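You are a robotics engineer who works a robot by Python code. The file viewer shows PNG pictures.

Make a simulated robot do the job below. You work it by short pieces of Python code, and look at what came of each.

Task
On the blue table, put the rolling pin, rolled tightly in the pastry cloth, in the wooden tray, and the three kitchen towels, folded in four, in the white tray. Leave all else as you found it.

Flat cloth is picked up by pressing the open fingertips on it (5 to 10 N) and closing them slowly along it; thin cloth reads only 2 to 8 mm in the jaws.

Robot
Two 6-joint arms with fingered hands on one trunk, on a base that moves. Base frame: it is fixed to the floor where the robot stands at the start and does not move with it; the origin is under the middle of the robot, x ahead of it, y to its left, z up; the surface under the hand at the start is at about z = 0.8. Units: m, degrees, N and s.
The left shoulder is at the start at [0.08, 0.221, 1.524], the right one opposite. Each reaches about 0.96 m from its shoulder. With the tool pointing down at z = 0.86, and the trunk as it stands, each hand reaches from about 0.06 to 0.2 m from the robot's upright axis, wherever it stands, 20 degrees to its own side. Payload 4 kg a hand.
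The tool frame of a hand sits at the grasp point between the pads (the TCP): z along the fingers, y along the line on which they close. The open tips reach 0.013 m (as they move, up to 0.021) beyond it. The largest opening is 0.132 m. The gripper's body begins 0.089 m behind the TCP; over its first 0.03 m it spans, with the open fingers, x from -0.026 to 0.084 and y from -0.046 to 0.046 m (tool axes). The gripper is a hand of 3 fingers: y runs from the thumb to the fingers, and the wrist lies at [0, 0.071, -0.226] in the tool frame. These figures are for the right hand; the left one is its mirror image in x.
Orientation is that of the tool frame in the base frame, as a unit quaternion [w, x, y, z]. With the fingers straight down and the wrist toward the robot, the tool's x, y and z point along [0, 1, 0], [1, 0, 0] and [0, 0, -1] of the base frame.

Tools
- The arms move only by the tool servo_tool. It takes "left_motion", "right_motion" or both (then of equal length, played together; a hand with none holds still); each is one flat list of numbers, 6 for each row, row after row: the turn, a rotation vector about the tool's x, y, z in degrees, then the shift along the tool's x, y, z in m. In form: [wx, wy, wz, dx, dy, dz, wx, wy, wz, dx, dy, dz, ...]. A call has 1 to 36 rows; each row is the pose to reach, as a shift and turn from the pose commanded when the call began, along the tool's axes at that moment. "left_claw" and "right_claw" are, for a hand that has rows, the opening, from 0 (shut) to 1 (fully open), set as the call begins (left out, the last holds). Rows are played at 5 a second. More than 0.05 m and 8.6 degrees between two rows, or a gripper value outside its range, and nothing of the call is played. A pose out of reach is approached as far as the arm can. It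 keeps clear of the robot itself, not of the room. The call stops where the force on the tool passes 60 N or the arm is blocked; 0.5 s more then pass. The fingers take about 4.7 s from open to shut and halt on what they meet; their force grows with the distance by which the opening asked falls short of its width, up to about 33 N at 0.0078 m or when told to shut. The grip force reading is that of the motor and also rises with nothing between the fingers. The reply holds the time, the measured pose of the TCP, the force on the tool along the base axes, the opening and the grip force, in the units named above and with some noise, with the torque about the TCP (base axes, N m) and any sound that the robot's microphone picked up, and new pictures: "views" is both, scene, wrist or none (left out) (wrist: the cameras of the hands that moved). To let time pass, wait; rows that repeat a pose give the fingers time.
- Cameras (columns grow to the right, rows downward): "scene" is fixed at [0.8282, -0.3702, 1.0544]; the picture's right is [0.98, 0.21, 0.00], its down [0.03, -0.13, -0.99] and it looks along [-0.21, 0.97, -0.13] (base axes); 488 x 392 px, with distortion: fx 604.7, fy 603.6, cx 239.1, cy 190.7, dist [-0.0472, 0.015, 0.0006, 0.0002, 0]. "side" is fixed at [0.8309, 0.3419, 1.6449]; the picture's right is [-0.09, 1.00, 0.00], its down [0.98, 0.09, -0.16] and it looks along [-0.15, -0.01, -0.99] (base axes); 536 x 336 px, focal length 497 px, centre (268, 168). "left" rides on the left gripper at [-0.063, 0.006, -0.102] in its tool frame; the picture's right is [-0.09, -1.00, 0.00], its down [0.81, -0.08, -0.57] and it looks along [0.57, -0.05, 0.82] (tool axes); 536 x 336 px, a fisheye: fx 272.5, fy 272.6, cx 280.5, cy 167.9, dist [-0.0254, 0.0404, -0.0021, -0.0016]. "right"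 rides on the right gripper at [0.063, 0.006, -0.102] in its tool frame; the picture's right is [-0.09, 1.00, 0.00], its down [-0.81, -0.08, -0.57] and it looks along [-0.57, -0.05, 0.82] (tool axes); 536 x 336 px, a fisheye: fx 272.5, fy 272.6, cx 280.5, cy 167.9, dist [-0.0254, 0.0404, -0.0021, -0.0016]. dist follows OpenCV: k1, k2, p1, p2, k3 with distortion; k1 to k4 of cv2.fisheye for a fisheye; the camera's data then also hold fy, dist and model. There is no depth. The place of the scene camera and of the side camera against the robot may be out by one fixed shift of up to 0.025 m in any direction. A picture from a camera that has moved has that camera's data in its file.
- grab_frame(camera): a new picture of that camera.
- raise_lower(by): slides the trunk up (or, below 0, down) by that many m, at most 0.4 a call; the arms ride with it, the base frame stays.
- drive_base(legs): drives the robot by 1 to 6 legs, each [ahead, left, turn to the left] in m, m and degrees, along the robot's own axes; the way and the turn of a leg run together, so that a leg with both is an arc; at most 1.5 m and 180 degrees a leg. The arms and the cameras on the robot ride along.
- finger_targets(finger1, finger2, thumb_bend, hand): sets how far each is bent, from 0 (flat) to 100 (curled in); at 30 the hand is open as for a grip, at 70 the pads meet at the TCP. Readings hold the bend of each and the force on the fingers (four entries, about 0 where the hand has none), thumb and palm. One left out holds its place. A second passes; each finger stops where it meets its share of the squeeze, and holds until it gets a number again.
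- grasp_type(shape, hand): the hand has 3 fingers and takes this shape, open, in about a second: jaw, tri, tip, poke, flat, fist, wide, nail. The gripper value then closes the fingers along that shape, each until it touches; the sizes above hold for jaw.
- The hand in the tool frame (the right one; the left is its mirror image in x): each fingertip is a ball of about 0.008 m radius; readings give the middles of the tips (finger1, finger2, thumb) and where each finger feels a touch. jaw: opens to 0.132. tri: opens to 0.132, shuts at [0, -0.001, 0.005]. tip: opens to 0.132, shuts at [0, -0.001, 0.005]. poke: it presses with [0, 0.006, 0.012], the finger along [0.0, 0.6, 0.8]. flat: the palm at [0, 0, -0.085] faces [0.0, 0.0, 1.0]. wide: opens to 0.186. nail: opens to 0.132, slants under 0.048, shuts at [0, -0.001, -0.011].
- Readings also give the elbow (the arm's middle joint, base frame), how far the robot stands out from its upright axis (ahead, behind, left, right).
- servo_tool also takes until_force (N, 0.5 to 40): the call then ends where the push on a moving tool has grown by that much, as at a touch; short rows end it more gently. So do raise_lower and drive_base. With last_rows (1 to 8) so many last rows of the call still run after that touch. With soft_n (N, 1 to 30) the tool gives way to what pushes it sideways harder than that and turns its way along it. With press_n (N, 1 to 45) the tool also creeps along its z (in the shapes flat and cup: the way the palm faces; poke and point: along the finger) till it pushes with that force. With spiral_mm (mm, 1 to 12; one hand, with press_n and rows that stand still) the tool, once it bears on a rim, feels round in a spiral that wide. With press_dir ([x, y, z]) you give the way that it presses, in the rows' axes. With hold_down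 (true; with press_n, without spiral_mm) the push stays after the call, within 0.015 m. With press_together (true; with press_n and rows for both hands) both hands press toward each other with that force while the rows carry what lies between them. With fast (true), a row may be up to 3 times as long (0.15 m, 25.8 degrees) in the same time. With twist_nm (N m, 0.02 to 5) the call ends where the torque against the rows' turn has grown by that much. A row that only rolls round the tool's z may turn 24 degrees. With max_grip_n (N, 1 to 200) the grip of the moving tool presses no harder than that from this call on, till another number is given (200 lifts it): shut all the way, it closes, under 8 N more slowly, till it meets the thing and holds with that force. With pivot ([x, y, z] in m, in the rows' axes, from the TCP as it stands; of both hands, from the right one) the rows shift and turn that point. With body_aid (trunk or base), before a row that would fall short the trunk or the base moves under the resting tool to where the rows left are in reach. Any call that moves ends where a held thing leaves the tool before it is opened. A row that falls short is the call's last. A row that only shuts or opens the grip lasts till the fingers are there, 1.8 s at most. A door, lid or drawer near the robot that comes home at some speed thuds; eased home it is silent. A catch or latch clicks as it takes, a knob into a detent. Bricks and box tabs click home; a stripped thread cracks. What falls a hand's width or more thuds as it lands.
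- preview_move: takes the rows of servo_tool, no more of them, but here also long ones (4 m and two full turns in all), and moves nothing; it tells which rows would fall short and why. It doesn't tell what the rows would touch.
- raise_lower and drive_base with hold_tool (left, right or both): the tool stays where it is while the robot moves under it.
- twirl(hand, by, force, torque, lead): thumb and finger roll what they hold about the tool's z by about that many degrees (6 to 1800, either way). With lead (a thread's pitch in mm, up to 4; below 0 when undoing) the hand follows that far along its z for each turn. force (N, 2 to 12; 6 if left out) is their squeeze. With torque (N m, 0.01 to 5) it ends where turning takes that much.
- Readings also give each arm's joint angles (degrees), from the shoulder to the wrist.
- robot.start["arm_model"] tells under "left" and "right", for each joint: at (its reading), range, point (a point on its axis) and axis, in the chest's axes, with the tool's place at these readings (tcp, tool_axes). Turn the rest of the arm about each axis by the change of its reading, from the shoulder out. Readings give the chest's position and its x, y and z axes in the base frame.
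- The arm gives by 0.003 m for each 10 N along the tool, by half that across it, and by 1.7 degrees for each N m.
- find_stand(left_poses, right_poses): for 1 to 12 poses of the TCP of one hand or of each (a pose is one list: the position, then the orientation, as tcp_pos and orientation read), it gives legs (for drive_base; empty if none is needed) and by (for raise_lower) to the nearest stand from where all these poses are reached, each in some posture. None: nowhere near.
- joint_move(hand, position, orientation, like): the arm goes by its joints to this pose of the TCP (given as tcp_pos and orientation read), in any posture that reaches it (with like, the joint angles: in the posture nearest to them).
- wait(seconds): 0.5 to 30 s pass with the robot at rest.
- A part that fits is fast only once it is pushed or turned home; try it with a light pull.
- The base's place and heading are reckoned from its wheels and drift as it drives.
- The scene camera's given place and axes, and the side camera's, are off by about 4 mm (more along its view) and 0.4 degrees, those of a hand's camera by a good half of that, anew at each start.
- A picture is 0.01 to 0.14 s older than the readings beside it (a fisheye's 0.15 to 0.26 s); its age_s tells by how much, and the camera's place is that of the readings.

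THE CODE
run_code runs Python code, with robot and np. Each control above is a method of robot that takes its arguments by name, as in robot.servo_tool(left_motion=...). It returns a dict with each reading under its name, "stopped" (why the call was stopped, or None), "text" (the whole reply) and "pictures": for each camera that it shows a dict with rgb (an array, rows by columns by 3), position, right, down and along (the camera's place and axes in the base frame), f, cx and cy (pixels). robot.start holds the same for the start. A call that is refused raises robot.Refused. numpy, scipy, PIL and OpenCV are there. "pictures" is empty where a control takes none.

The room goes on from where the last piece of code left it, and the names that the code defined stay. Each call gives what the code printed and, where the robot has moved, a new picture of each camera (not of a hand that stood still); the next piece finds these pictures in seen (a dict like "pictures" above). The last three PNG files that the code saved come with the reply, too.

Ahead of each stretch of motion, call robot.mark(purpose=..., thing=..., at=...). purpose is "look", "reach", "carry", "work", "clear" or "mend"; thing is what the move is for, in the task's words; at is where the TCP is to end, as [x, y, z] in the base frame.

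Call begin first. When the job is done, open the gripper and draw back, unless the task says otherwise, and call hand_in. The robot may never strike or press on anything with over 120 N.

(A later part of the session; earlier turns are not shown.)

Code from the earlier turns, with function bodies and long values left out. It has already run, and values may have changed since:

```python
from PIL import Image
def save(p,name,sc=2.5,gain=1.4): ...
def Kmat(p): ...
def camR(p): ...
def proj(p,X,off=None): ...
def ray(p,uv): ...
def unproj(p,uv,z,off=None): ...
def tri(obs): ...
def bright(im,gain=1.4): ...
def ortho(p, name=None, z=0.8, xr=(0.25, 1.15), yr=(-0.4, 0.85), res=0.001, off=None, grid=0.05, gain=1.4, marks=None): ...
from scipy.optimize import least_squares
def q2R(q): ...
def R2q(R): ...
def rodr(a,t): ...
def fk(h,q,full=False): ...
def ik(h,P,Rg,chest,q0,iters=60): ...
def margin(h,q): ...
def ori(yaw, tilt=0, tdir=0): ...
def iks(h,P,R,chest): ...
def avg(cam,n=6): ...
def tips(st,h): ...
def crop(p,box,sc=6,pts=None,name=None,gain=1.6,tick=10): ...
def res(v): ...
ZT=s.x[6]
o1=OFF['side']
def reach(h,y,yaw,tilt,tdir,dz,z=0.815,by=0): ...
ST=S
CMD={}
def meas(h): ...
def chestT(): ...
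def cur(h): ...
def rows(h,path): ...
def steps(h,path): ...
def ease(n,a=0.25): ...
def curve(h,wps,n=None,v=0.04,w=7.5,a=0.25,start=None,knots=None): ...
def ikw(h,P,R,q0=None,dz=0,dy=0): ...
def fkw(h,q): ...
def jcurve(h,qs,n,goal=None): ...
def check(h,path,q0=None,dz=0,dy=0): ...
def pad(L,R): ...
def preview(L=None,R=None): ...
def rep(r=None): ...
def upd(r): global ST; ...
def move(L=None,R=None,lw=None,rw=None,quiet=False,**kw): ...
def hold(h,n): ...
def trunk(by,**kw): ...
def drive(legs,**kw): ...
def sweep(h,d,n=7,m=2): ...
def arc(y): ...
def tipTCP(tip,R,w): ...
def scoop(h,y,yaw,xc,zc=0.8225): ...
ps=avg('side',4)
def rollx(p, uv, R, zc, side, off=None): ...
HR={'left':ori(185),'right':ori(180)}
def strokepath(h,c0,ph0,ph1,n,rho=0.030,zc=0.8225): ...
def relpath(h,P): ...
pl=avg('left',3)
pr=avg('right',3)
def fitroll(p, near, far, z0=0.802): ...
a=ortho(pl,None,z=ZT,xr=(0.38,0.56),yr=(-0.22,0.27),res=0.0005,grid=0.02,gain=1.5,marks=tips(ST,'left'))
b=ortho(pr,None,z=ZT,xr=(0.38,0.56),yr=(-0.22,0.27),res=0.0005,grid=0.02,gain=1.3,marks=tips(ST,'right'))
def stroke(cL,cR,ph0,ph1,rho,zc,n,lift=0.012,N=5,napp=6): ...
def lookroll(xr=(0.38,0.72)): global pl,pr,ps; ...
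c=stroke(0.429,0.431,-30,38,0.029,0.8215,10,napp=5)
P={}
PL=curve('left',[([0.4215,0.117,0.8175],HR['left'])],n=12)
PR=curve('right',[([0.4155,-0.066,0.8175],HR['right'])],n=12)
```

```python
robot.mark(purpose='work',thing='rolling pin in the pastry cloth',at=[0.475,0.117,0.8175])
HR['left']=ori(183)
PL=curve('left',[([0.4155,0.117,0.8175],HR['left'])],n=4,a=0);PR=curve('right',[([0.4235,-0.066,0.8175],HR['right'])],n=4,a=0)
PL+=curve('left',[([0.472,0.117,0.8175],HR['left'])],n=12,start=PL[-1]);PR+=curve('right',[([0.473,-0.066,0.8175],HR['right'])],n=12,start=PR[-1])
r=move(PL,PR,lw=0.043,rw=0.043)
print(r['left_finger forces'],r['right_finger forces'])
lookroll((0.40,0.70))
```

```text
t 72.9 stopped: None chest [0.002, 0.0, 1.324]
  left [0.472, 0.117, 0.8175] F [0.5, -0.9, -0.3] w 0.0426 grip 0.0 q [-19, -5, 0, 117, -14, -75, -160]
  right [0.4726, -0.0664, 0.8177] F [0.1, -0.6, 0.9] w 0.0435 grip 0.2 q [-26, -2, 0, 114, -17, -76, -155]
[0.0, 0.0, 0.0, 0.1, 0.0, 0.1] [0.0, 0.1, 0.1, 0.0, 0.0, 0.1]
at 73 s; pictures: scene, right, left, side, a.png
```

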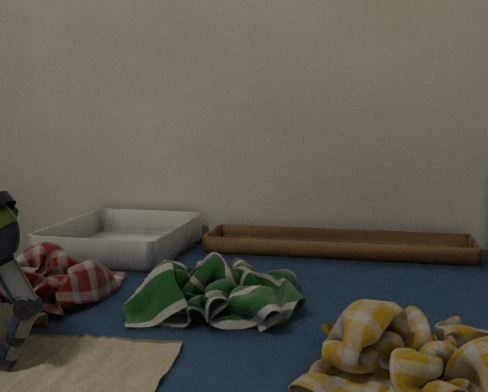

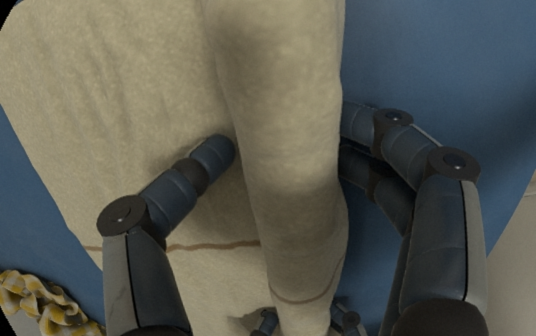

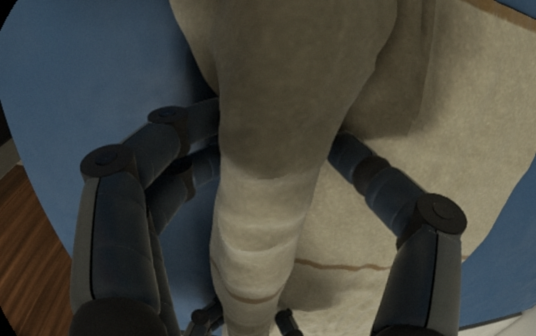

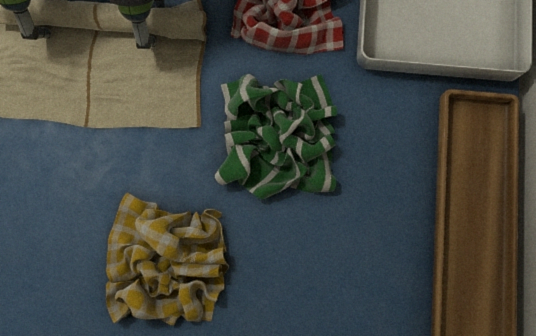

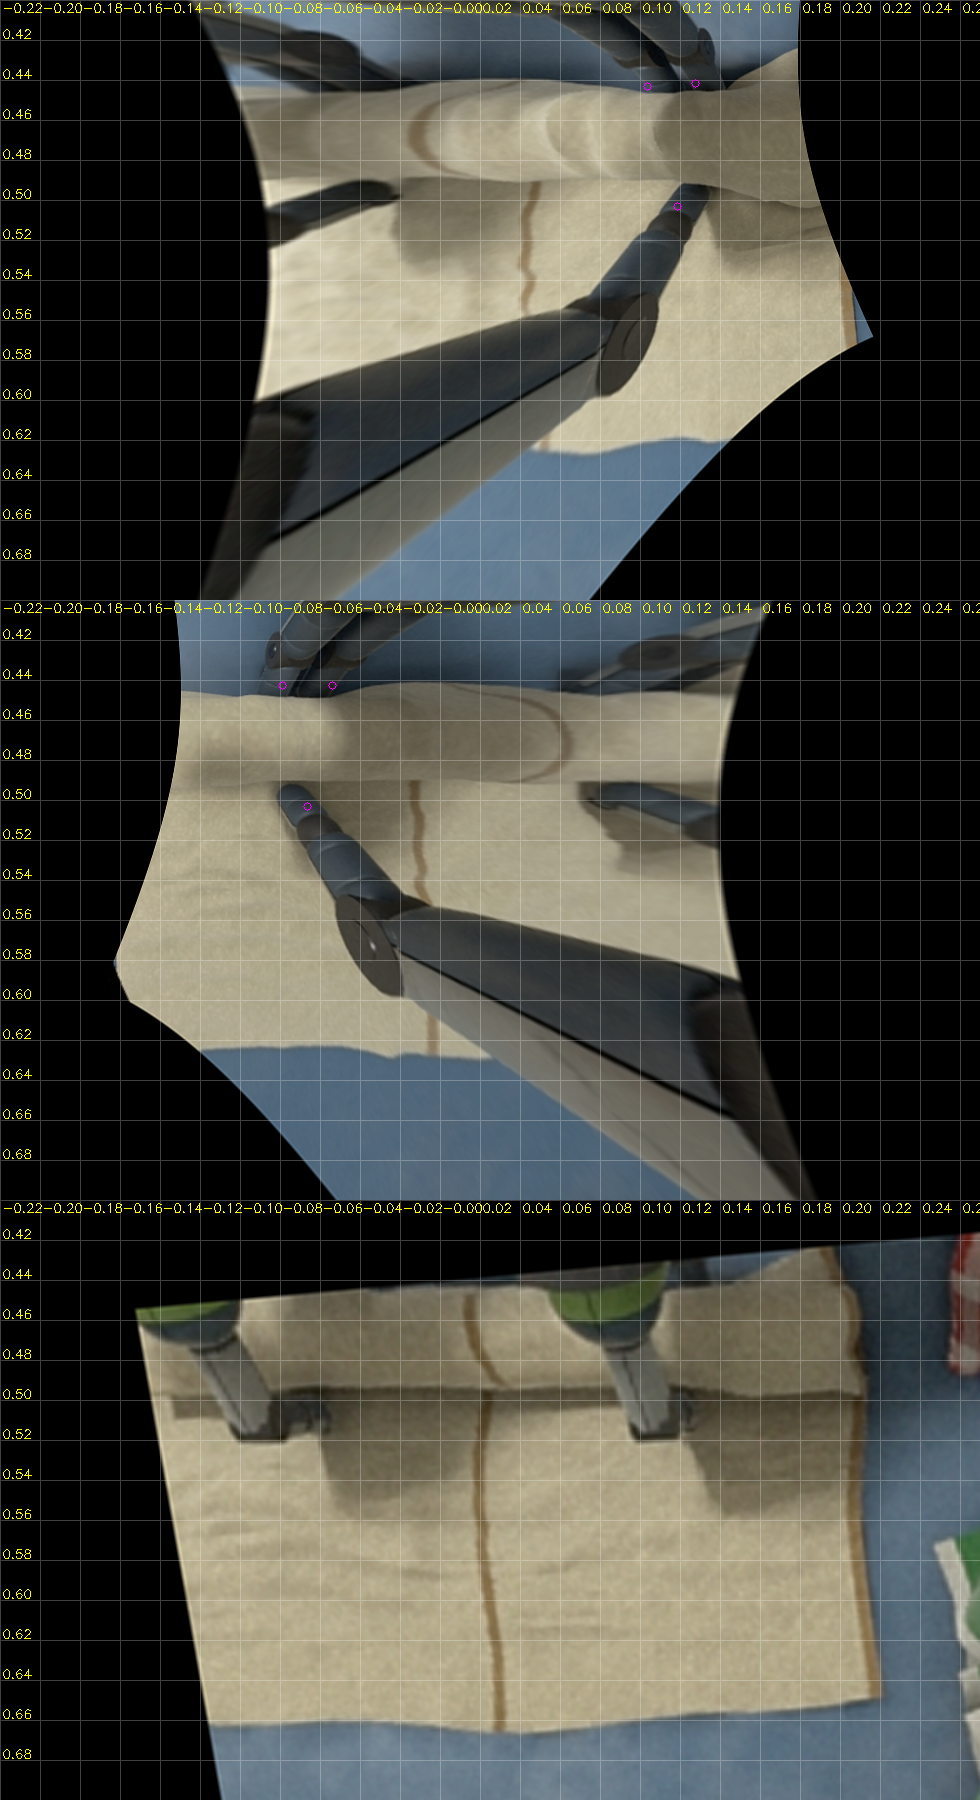

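```python
pl=avg('left',6);pr=avg('right',6);ps=avg('side',8);pc=avg('scene',8)
crop(pl,(130,0,460,336),3,None,'a.png',2.2,20)
crop(pr,(150,0,450,336),3,None,'b.png',1.6,20)
a=crop(ps,(0,0,220,70),5,None,None,1.8,20);b=crop(pc,(0,280,220,392),5,None,None,2.4,20)
Image.fromarray(np.r_[a,b]).save('c.png')
```

```text
at 73 s; pictures: a.png, b.png, c.png
```

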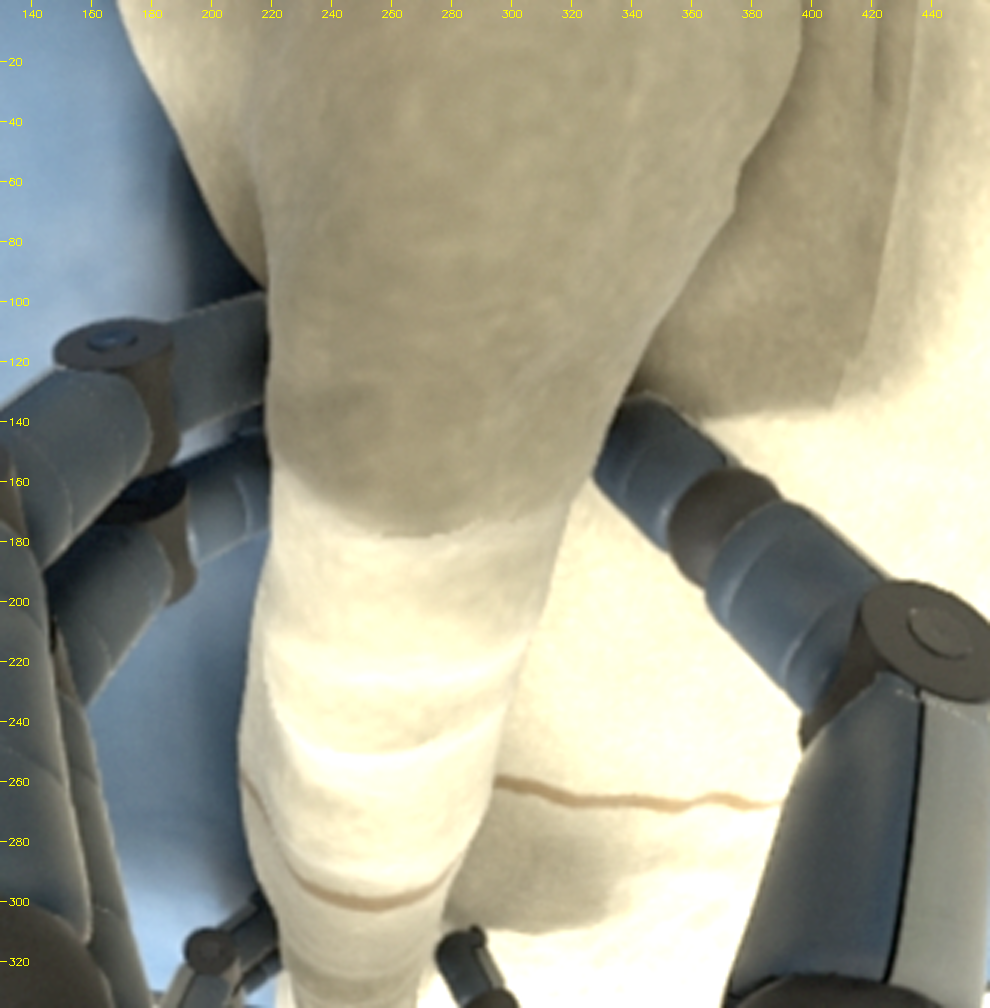

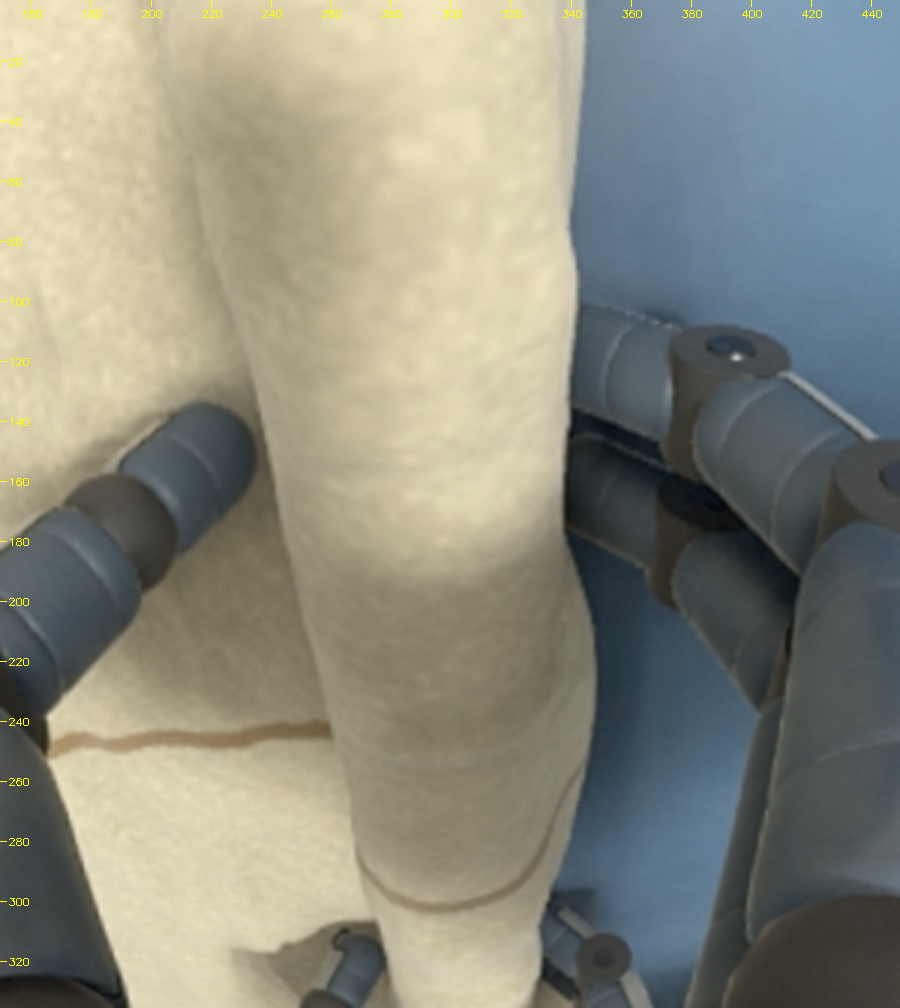

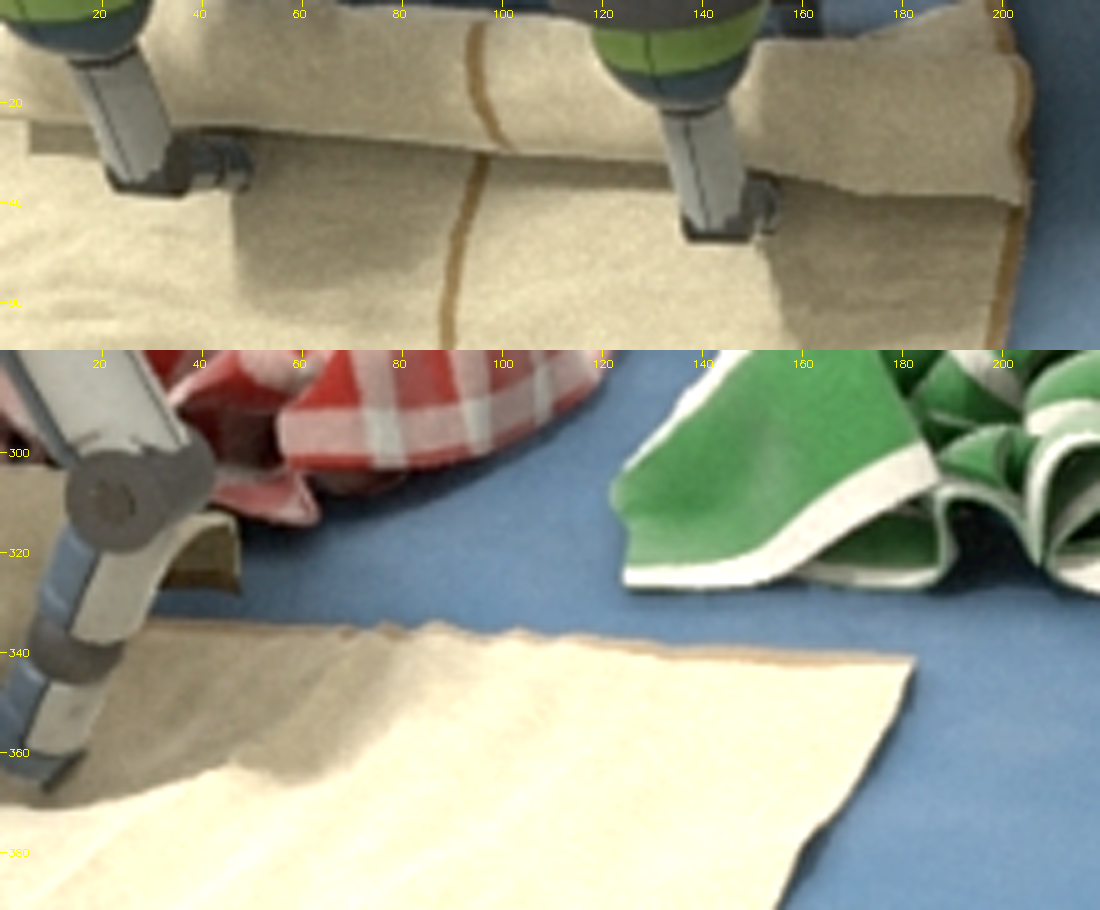

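```python
robot.mark(purpose='mend',thing='pastry cloth',at=[0.4035,0.132,0.8175])
PL=curve('left',[([0.4035,0.132,0.8175],HR['left'])],n=13);PR=curve('right',[([0.4035,-0.066,0.8175],HR['right'])],n=13)
move(PL,PR,lw=0.07,rw=0.07)
pl=avg('left',4);pr=avg('right',4)
crop(pl,(100,0,460,336),3,None,'b.png',2.0,20)
crop(pr,(120,0,450,336),3,None,'c.png',1.5,20)
lookroll((0.36,0.50))
```

```text
t 76.0 stopped: None chest [0.001, 0.0, 1.324]
  left [0.4043, 0.1322, 0.8177] F [1.3, -0.8, -0.2] w 0.0693 grip 0.1 q [-20, -15, 0, 127, -15, -75, -158]
  right [0.4037, -0.0666, 0.8178] F [0.9, 0.2, 0.3] w 0.0692 grip 0.0 q [-32, -11, 0, 124, -21, -78, -150]
at 77 s; pictures: scene, right, left, side, b.png, c.png, a.png
```

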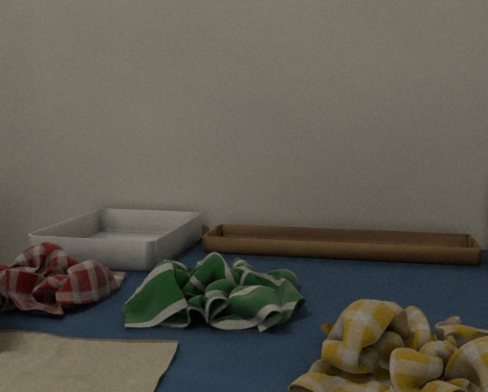

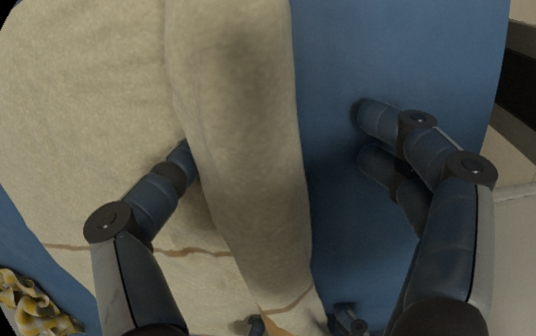

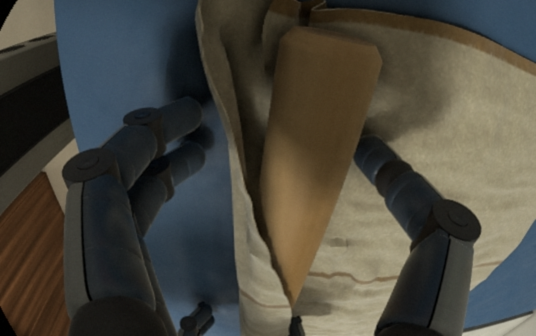

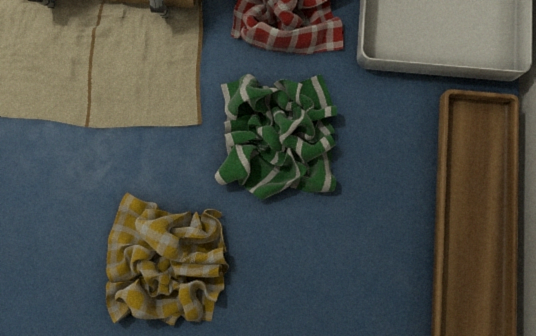

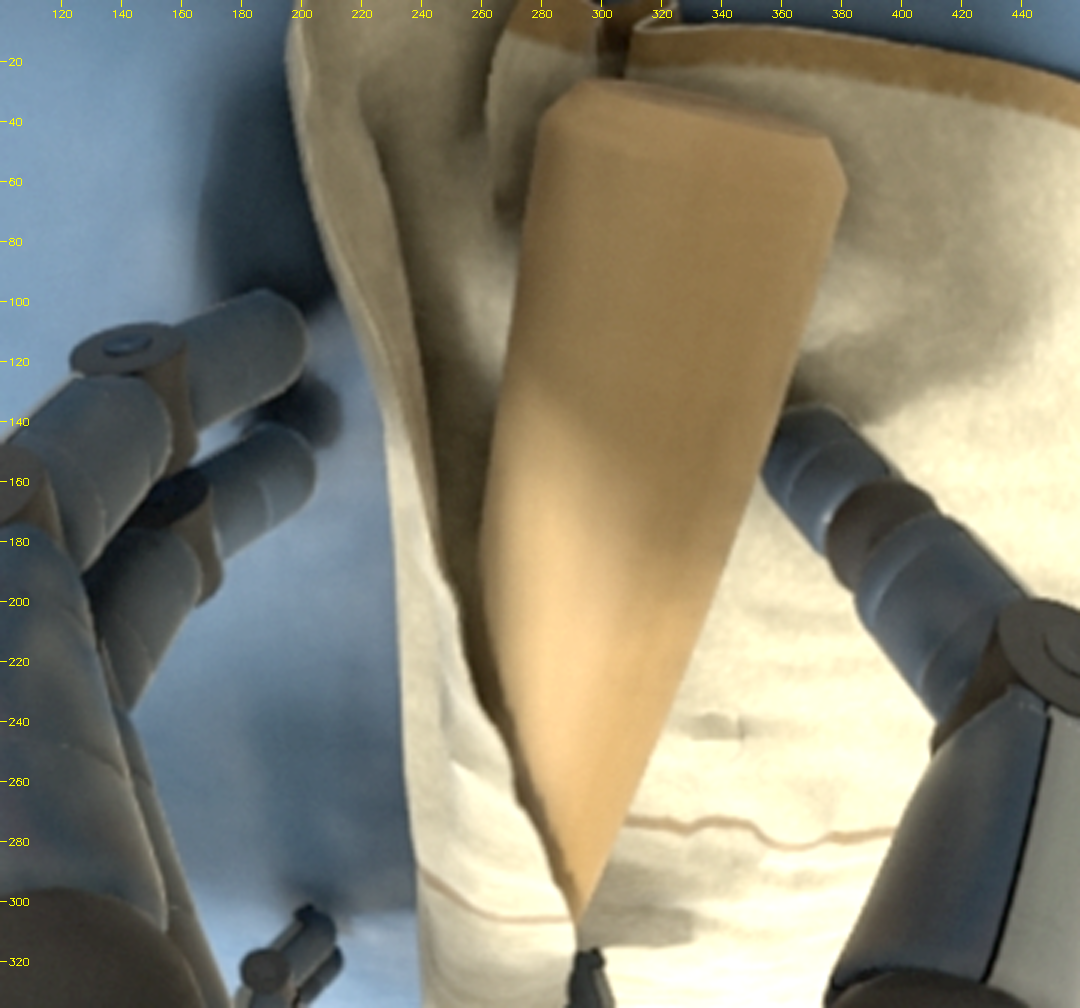

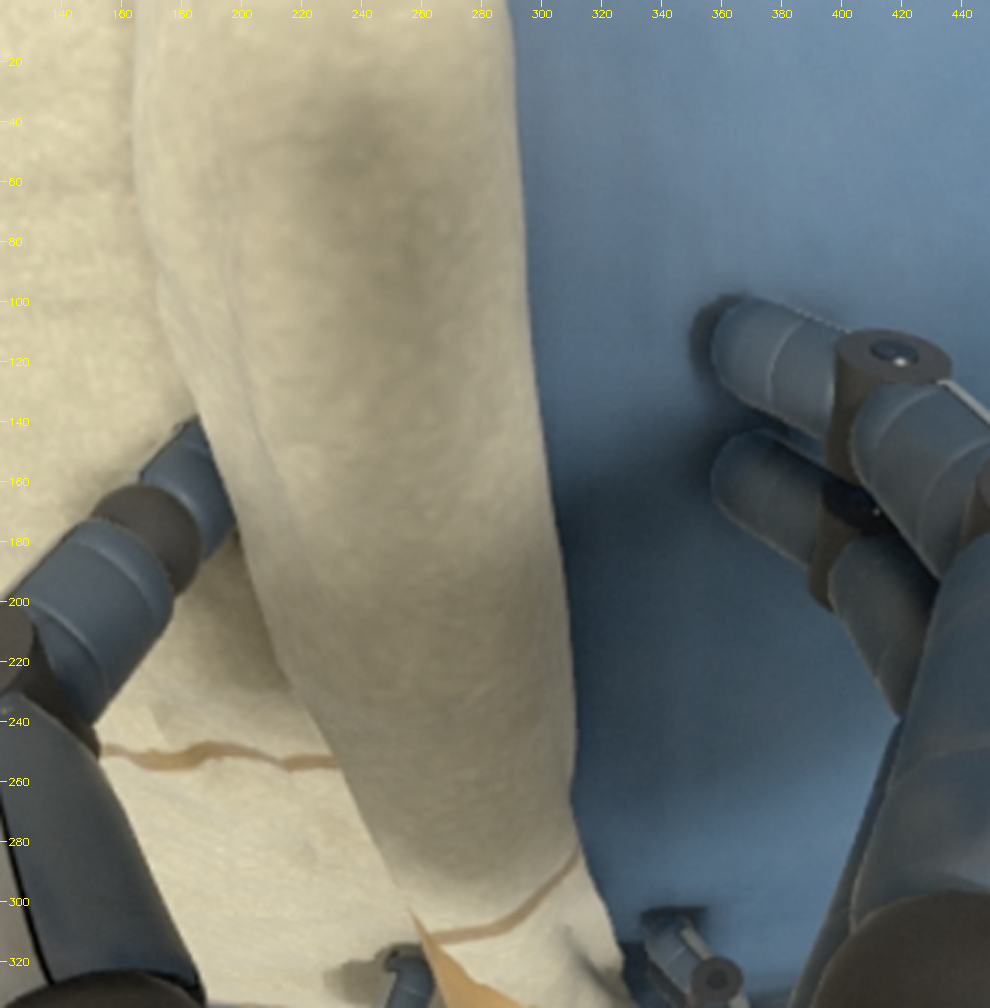

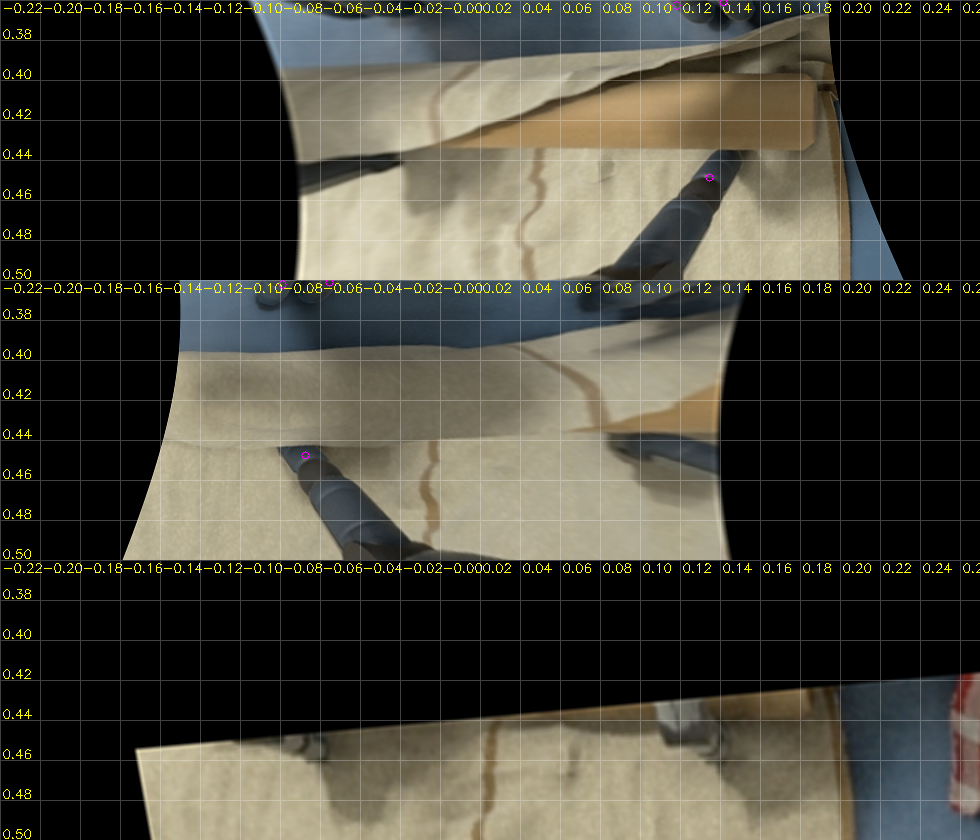

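```python
robot.mark(purpose='mend',thing='pastry cloth',at=[0.385,0.15,0.85])
p0=cur('left')[0]
PL=curve('left',[(p0+[0.002,0,0.04],HR['left']),([0.39,0.14,0.885],HR['left'])],n=6)
pl0=pl
move(PL,None)
pl=avg('left',4);pr=avg('right',4)
crop(pl,(100,0,460,336),3,None,'b.png',2.0,20)
crop(pr,(220,260,380,336),6,None,'c.png',1.5,10)
```

```text
t 78.3 stopped: None chest [0.002, 0.0, 1.324]
  left [0.3907, 0.1401, 0.8845] F [1.3, -0.8, -0.6] w 0.0693 grip 0.1 q [-20, -14, 0, 138, -14, -86, -162]
  right [0.4038, -0.0666, 0.8176] F [0.7, 0.0, 0.2] w 0.0692 grip 0.1 q [-32, -11, 0, 124, -20, -78, -150]
at 78 s; pictures: scene, left, side, b.png, c.png
```

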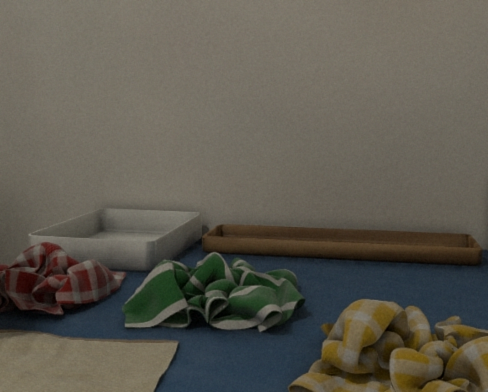

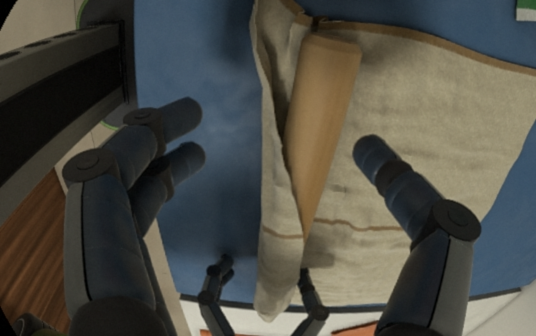

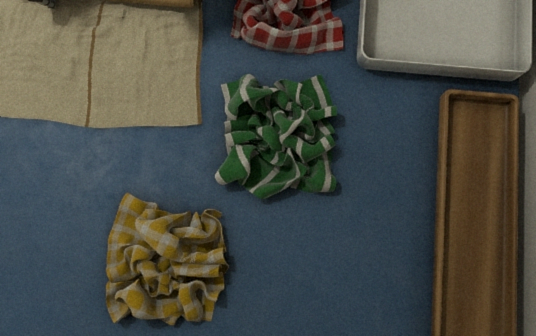

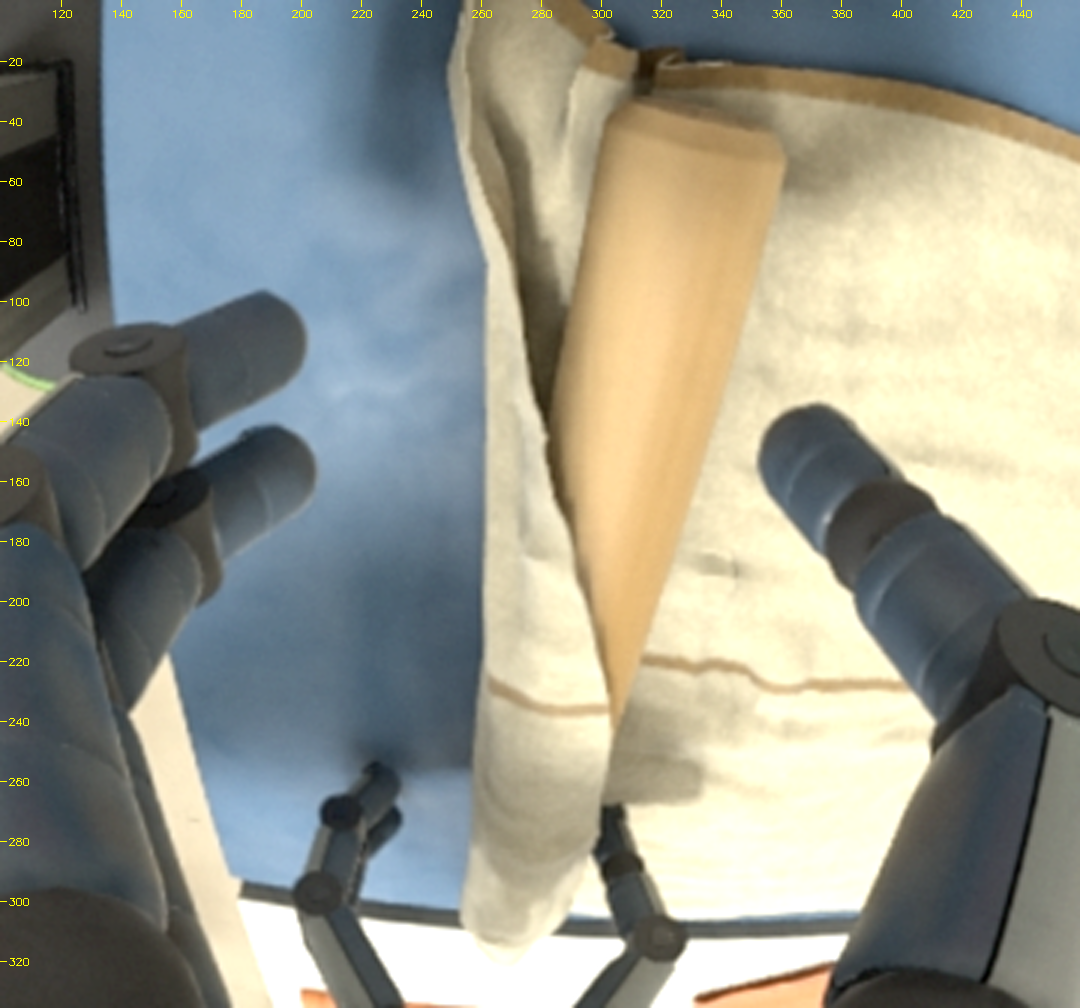

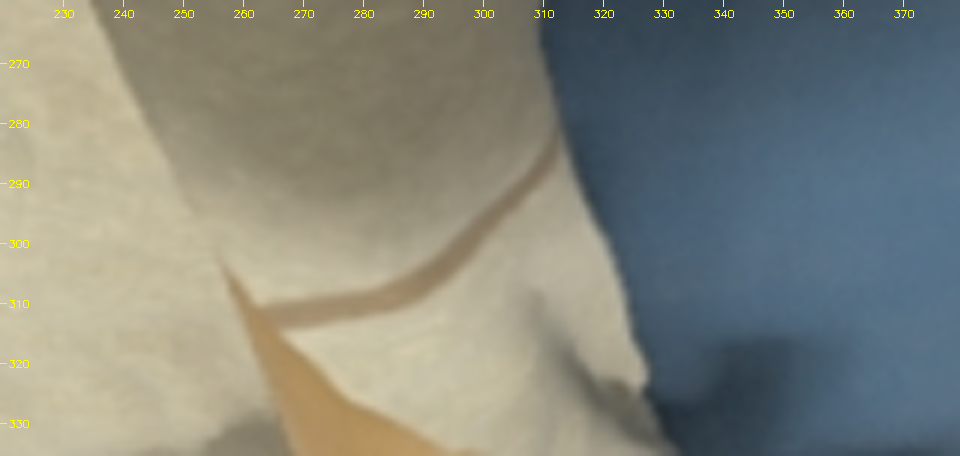

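```python
for a_,b_ in (((222,45),(266,55)),((290,305),(303,236)),((246,190),(283,145)),((232,95),(272,88)),((195,15),(249,25)),((263,20),(290,28)),((312,10),(319,22)),((382,60),(362,53)),((228,132),(262,88))):
    X,e=tri([(pl0,a_),(pl,b_)]);print(a_,b_,X.round(4),np.round(e,4))
a=crop(pl0,(180,0,330,240),4,None,None,2.0,10);b=crop(pl,(230,0,340,160),6,None,None,1.8,10)
Image.fromarray(np.c_[a.transpose(0,2,1),b.transpose(0,2,1)].transpose(0,2,1).copy()).save('a.png')
print(pl0['position'],pl['position'])
```

```text
(222, 45) (266, 55) [0.3784 0.1765 0.8351] [0.0038 0.0038]
(290, 305) (303, 236) [0.4238 0.0389 0.8417] [0.0001 0.0001]
(246, 190) (283, 145) [0.3937 0.1121 0.8235] [0.0036 0.0036]
(232, 95) (272, 88) [0.3827 0.1534 0.8203] [0.0047 0.0047]
(195, 15) (249, 25) [0.3653 0.1877 0.8204] [0.0006 0.0006]
(263, 20) (290, 28) [0.3896 0.1879 0.8148] [0. 0.]
(312, 10) (319, 22) [0.4079 0.1943 0.8044] [0. 0.]
(382, 60) (362, 53) [0.4358 0.1816 0.8202] [0.0001 0.0001]
(228, 132) (262, 88) [0.3805 0.151  0.8343] [0.0028 0.0028]
[0.3949 0.1957 0.9192] [0.3815 0.2036 0.9863]
at 78 s; pictures: a.png
```

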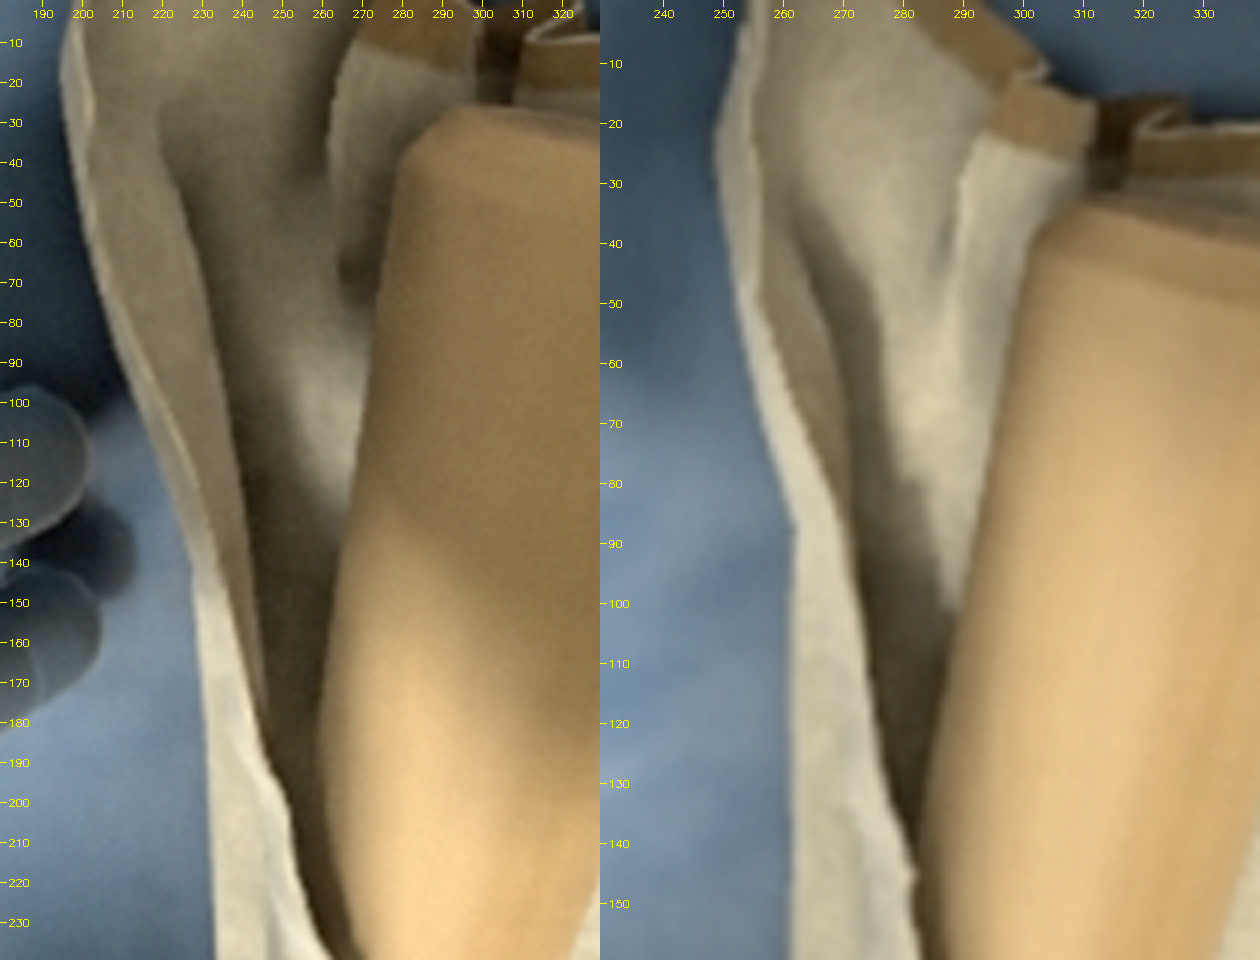

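```python
E0=[(200,10),(202,30),(203,60),(210,85),(217,103),(224,122),(231,138),(239,165),(247,190),(252,205),(262,235),(270,255),(290,305)]
E1=[(256,5),(255,25),(256,46),(260,60),(265,72),(270,83),(273,100),(277,122),(283,146),(291,172),(303,236)]
for z in (0.83,0.845,0.86,0.875):
    a=unproj(pl0,E0,z);b=unproj(pl,E1,z); ys=[0.18,0.16,0.14,0.12,0.10,0.08]
    print(z,np.interp(ys,a[::-1,1],a[::-1,0]).round(4),np.interp(ys,b[::-1,1],b[::-1,0]).round(4))
```

```text
0.83 [0.3713 0.3769 0.385  0.3915 0.3981 0.4051] [0.3709 0.3793 0.3869 0.3937 0.402  0.4093]
0.845 [0.3755 0.3824 0.3897 0.3963 0.4032 0.4103] [0.3723 0.382  0.3882 0.3956 0.404  0.4106]
0.86 [0.38   0.3879 0.3945 0.4013 0.4084 0.4155] [0.374  0.3834 0.3899 0.398  0.4052 0.4119]
0.875 [0.3851 0.3926 0.3994 0.4065 0.4113 0.4113] [0.3761 0.3848 0.3917 0.3999 0.4065 0.4131]
at 78 s; pictures: none, as the robot has not moved
```

```python
RG=ori(194)
PL=curve('left',[([0.371,0.176,0.866],RG),([0.369,0.178,0.834],RG)],n=9)
print(check('left',PL))
move(PL,None,lw=0.026)
pl=avg('left',4)
crop(pl,(100,0,460,336),3,None,'b.png',2.0,20)
```

```text
err 0.0001 margin 8 q [-15, -21, 0, 134, -18, -77, -153]
t 80.6 stopped: None chest [0.001, 0.0, 1.324]
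  left [0.3698, 0.1784, 0.8337] F [0.8, -1.1, -0.1] w 0.026 grip 0.0 q [-15, -21, 0, 134, -19, -78, -153]
  right [0.4037, -0.0666, 0.8177] F [0.7, 0.1, 0.2] w 0.0692 grip 0.0 q [-32, -11, 0, 124, -20, -78, -150]
at 81 s; pictures: scene, left, side, b.png
```

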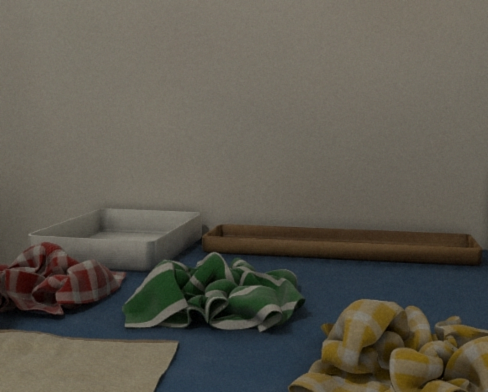

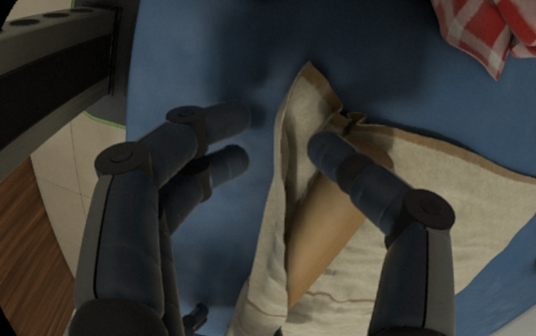

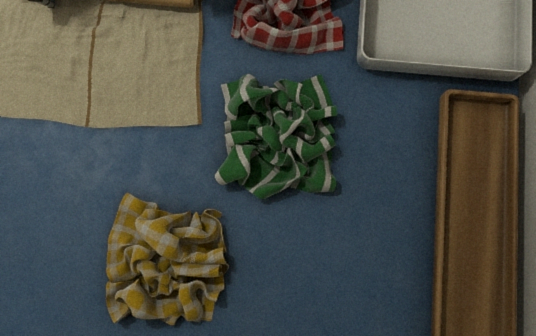

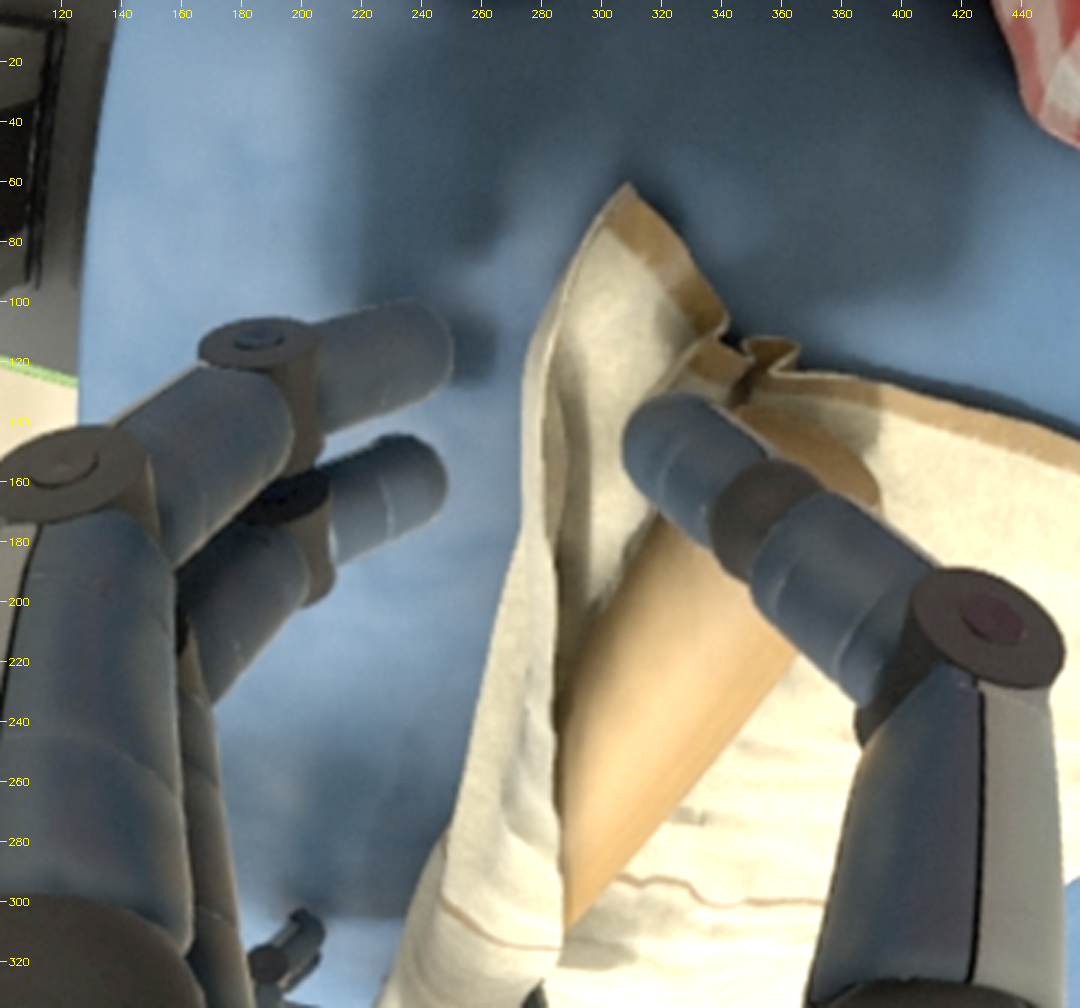

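```python
PL=curve('left',[([0.369,0.177,0.825],RG)],n=4,a=0); PL+=[PL[-1]]*2
r=move(PL,None,lw=0.0,max_grip_n=20)
PL=curve('left',[([0.372,0.182,0.852],ori(192,3,180)),([0.392,0.188,0.873],ori(190,8,180))],n=7)
print(check('left',PL))
r=move(PL,None)
pl=avg('left',4)
crop(pl,(100,0,460,336),3,None,'b.png',2.0,20)
```

```text
t 82.4 stopped: None chest [0.001, 0.0, 1.324]
  left [0.3693, 0.1774, 0.8251] F [0.7, -0.8, 0.0] w 0.0 grip 17.2 q [-16, -22, 0, 133, -19, -76, -152]
  right [0.4037, -0.0666, 0.8177] F [0.6, 0.1, 0.3] w 0.0692 grip 0.0 q [-32, -11, 0, 124, -20, -78, -150]
err 0.0001 margin 7 q [-9, -10, 0, 133, -11, -93, -165]
t 84.7 stopped: None chest [0.002, 0.0, 1.324]
  left [0.3921, 0.1885, 0.8728] F [0.9, -1.6, -1.1] w 0.0 grip 20.0 q [-9, -10, 0, 134, -11, -94, -165]
  right [0.4037, -0.0666, 0.8177] F [0.9, 0.3, 0.1] w 0.0693 grip 0.0 q [-32, -11, 0, 124, -21, -78, -150]
at 85 s; pictures: scene, left, side, b.png
```

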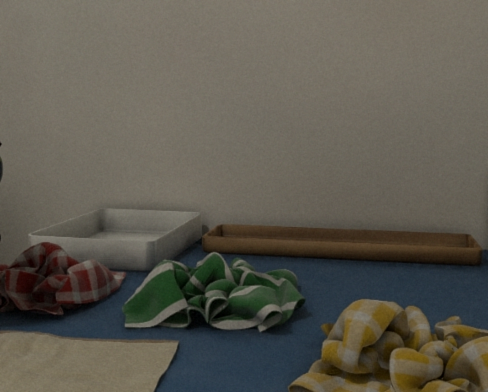

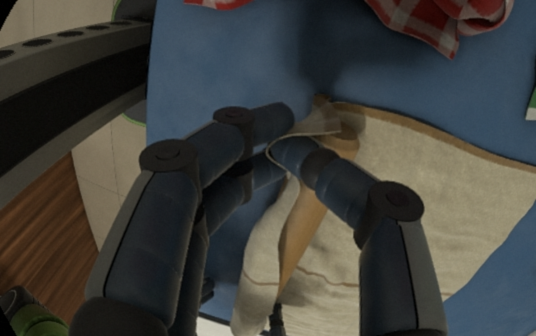

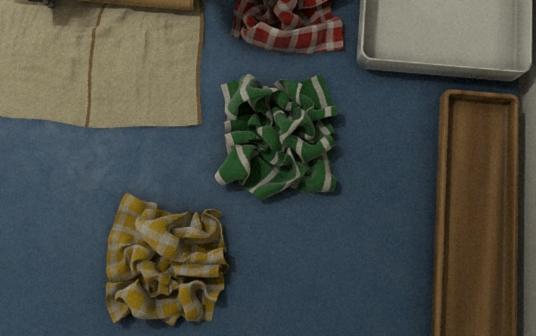

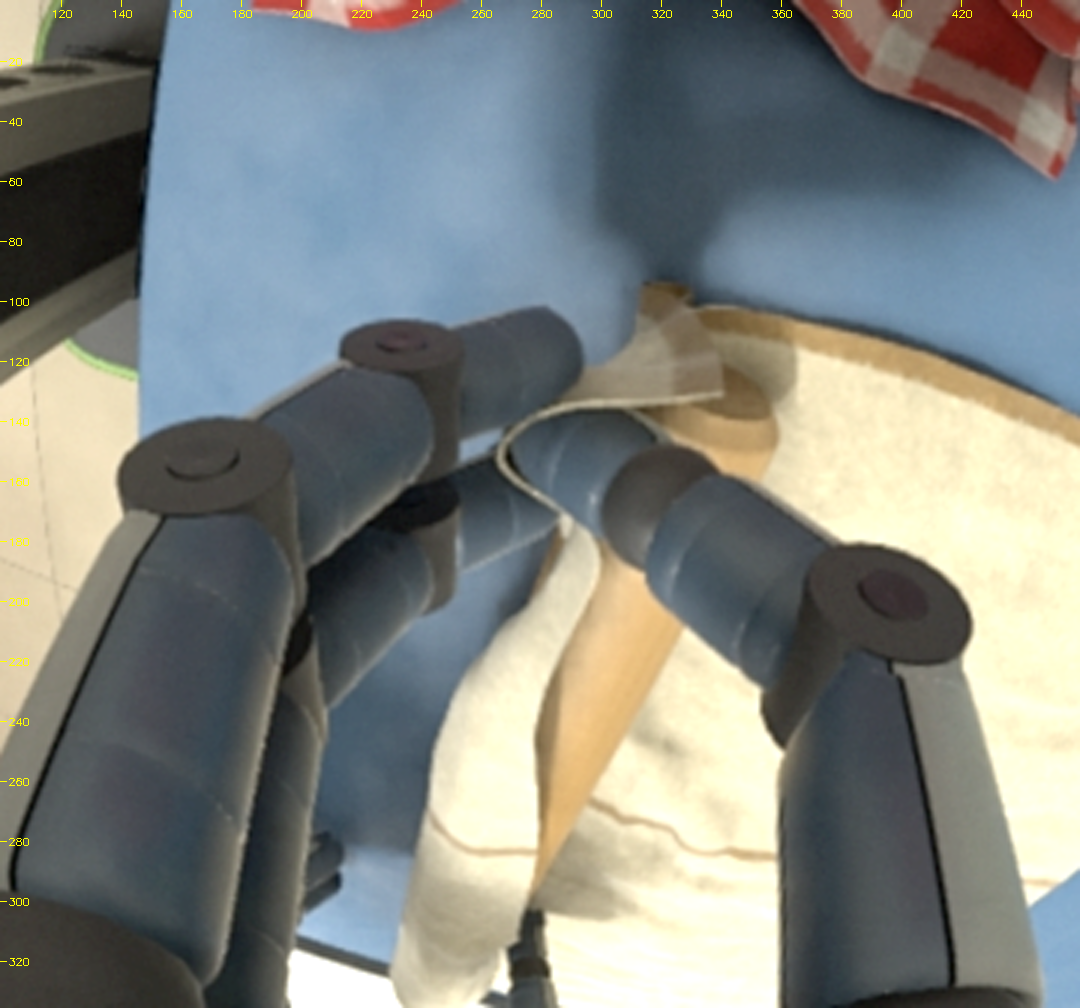

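```python
robot.mark(purpose='work',thing='pastry cloth',at=[0.455,0.2,0.842])
PL=curve('left',[([0.405,0.194,0.889],ori(191,11,180)),([0.436,0.199,0.876],ori(192,15,180)),([0.453,0.202,0.855],ori(192,18,180)),([0.457,0.203,0.840],ori(192,20,180))],n=11)
print(check('left',PL))
r=move(PL,None)
pl=avg('left',4);pr=avg('right',4)
crop(pl,(100,0,460,336),3,None,'b.png',2.0,20);crop(pr,(120,0,450,336),3,None,'c.png',1.5,20)
lookroll((0.36,0.50))
```

```text
err 0.0000 margin 4 q [-5, 5, 0, 112, -9, -98, -168]
t 87.4 stopped: None chest [0.002, 0.0, 1.324]
  left [0.4583, 0.2035, 0.8407] F [1.0, -1.0, 2.8] w 0.0 grip 19.7 q [-5, 5, 0, 113, -9, -98, -168]
  right [0.4039, -0.0667, 0.8175] F [1.3, 0.2, 0.1] w 0.0697 grip 0.1 q [-32, -11, 0, 124, -21, -78, -150]
at 87 s; pictures: scene, left, side, b.png, c.png, a.png
```

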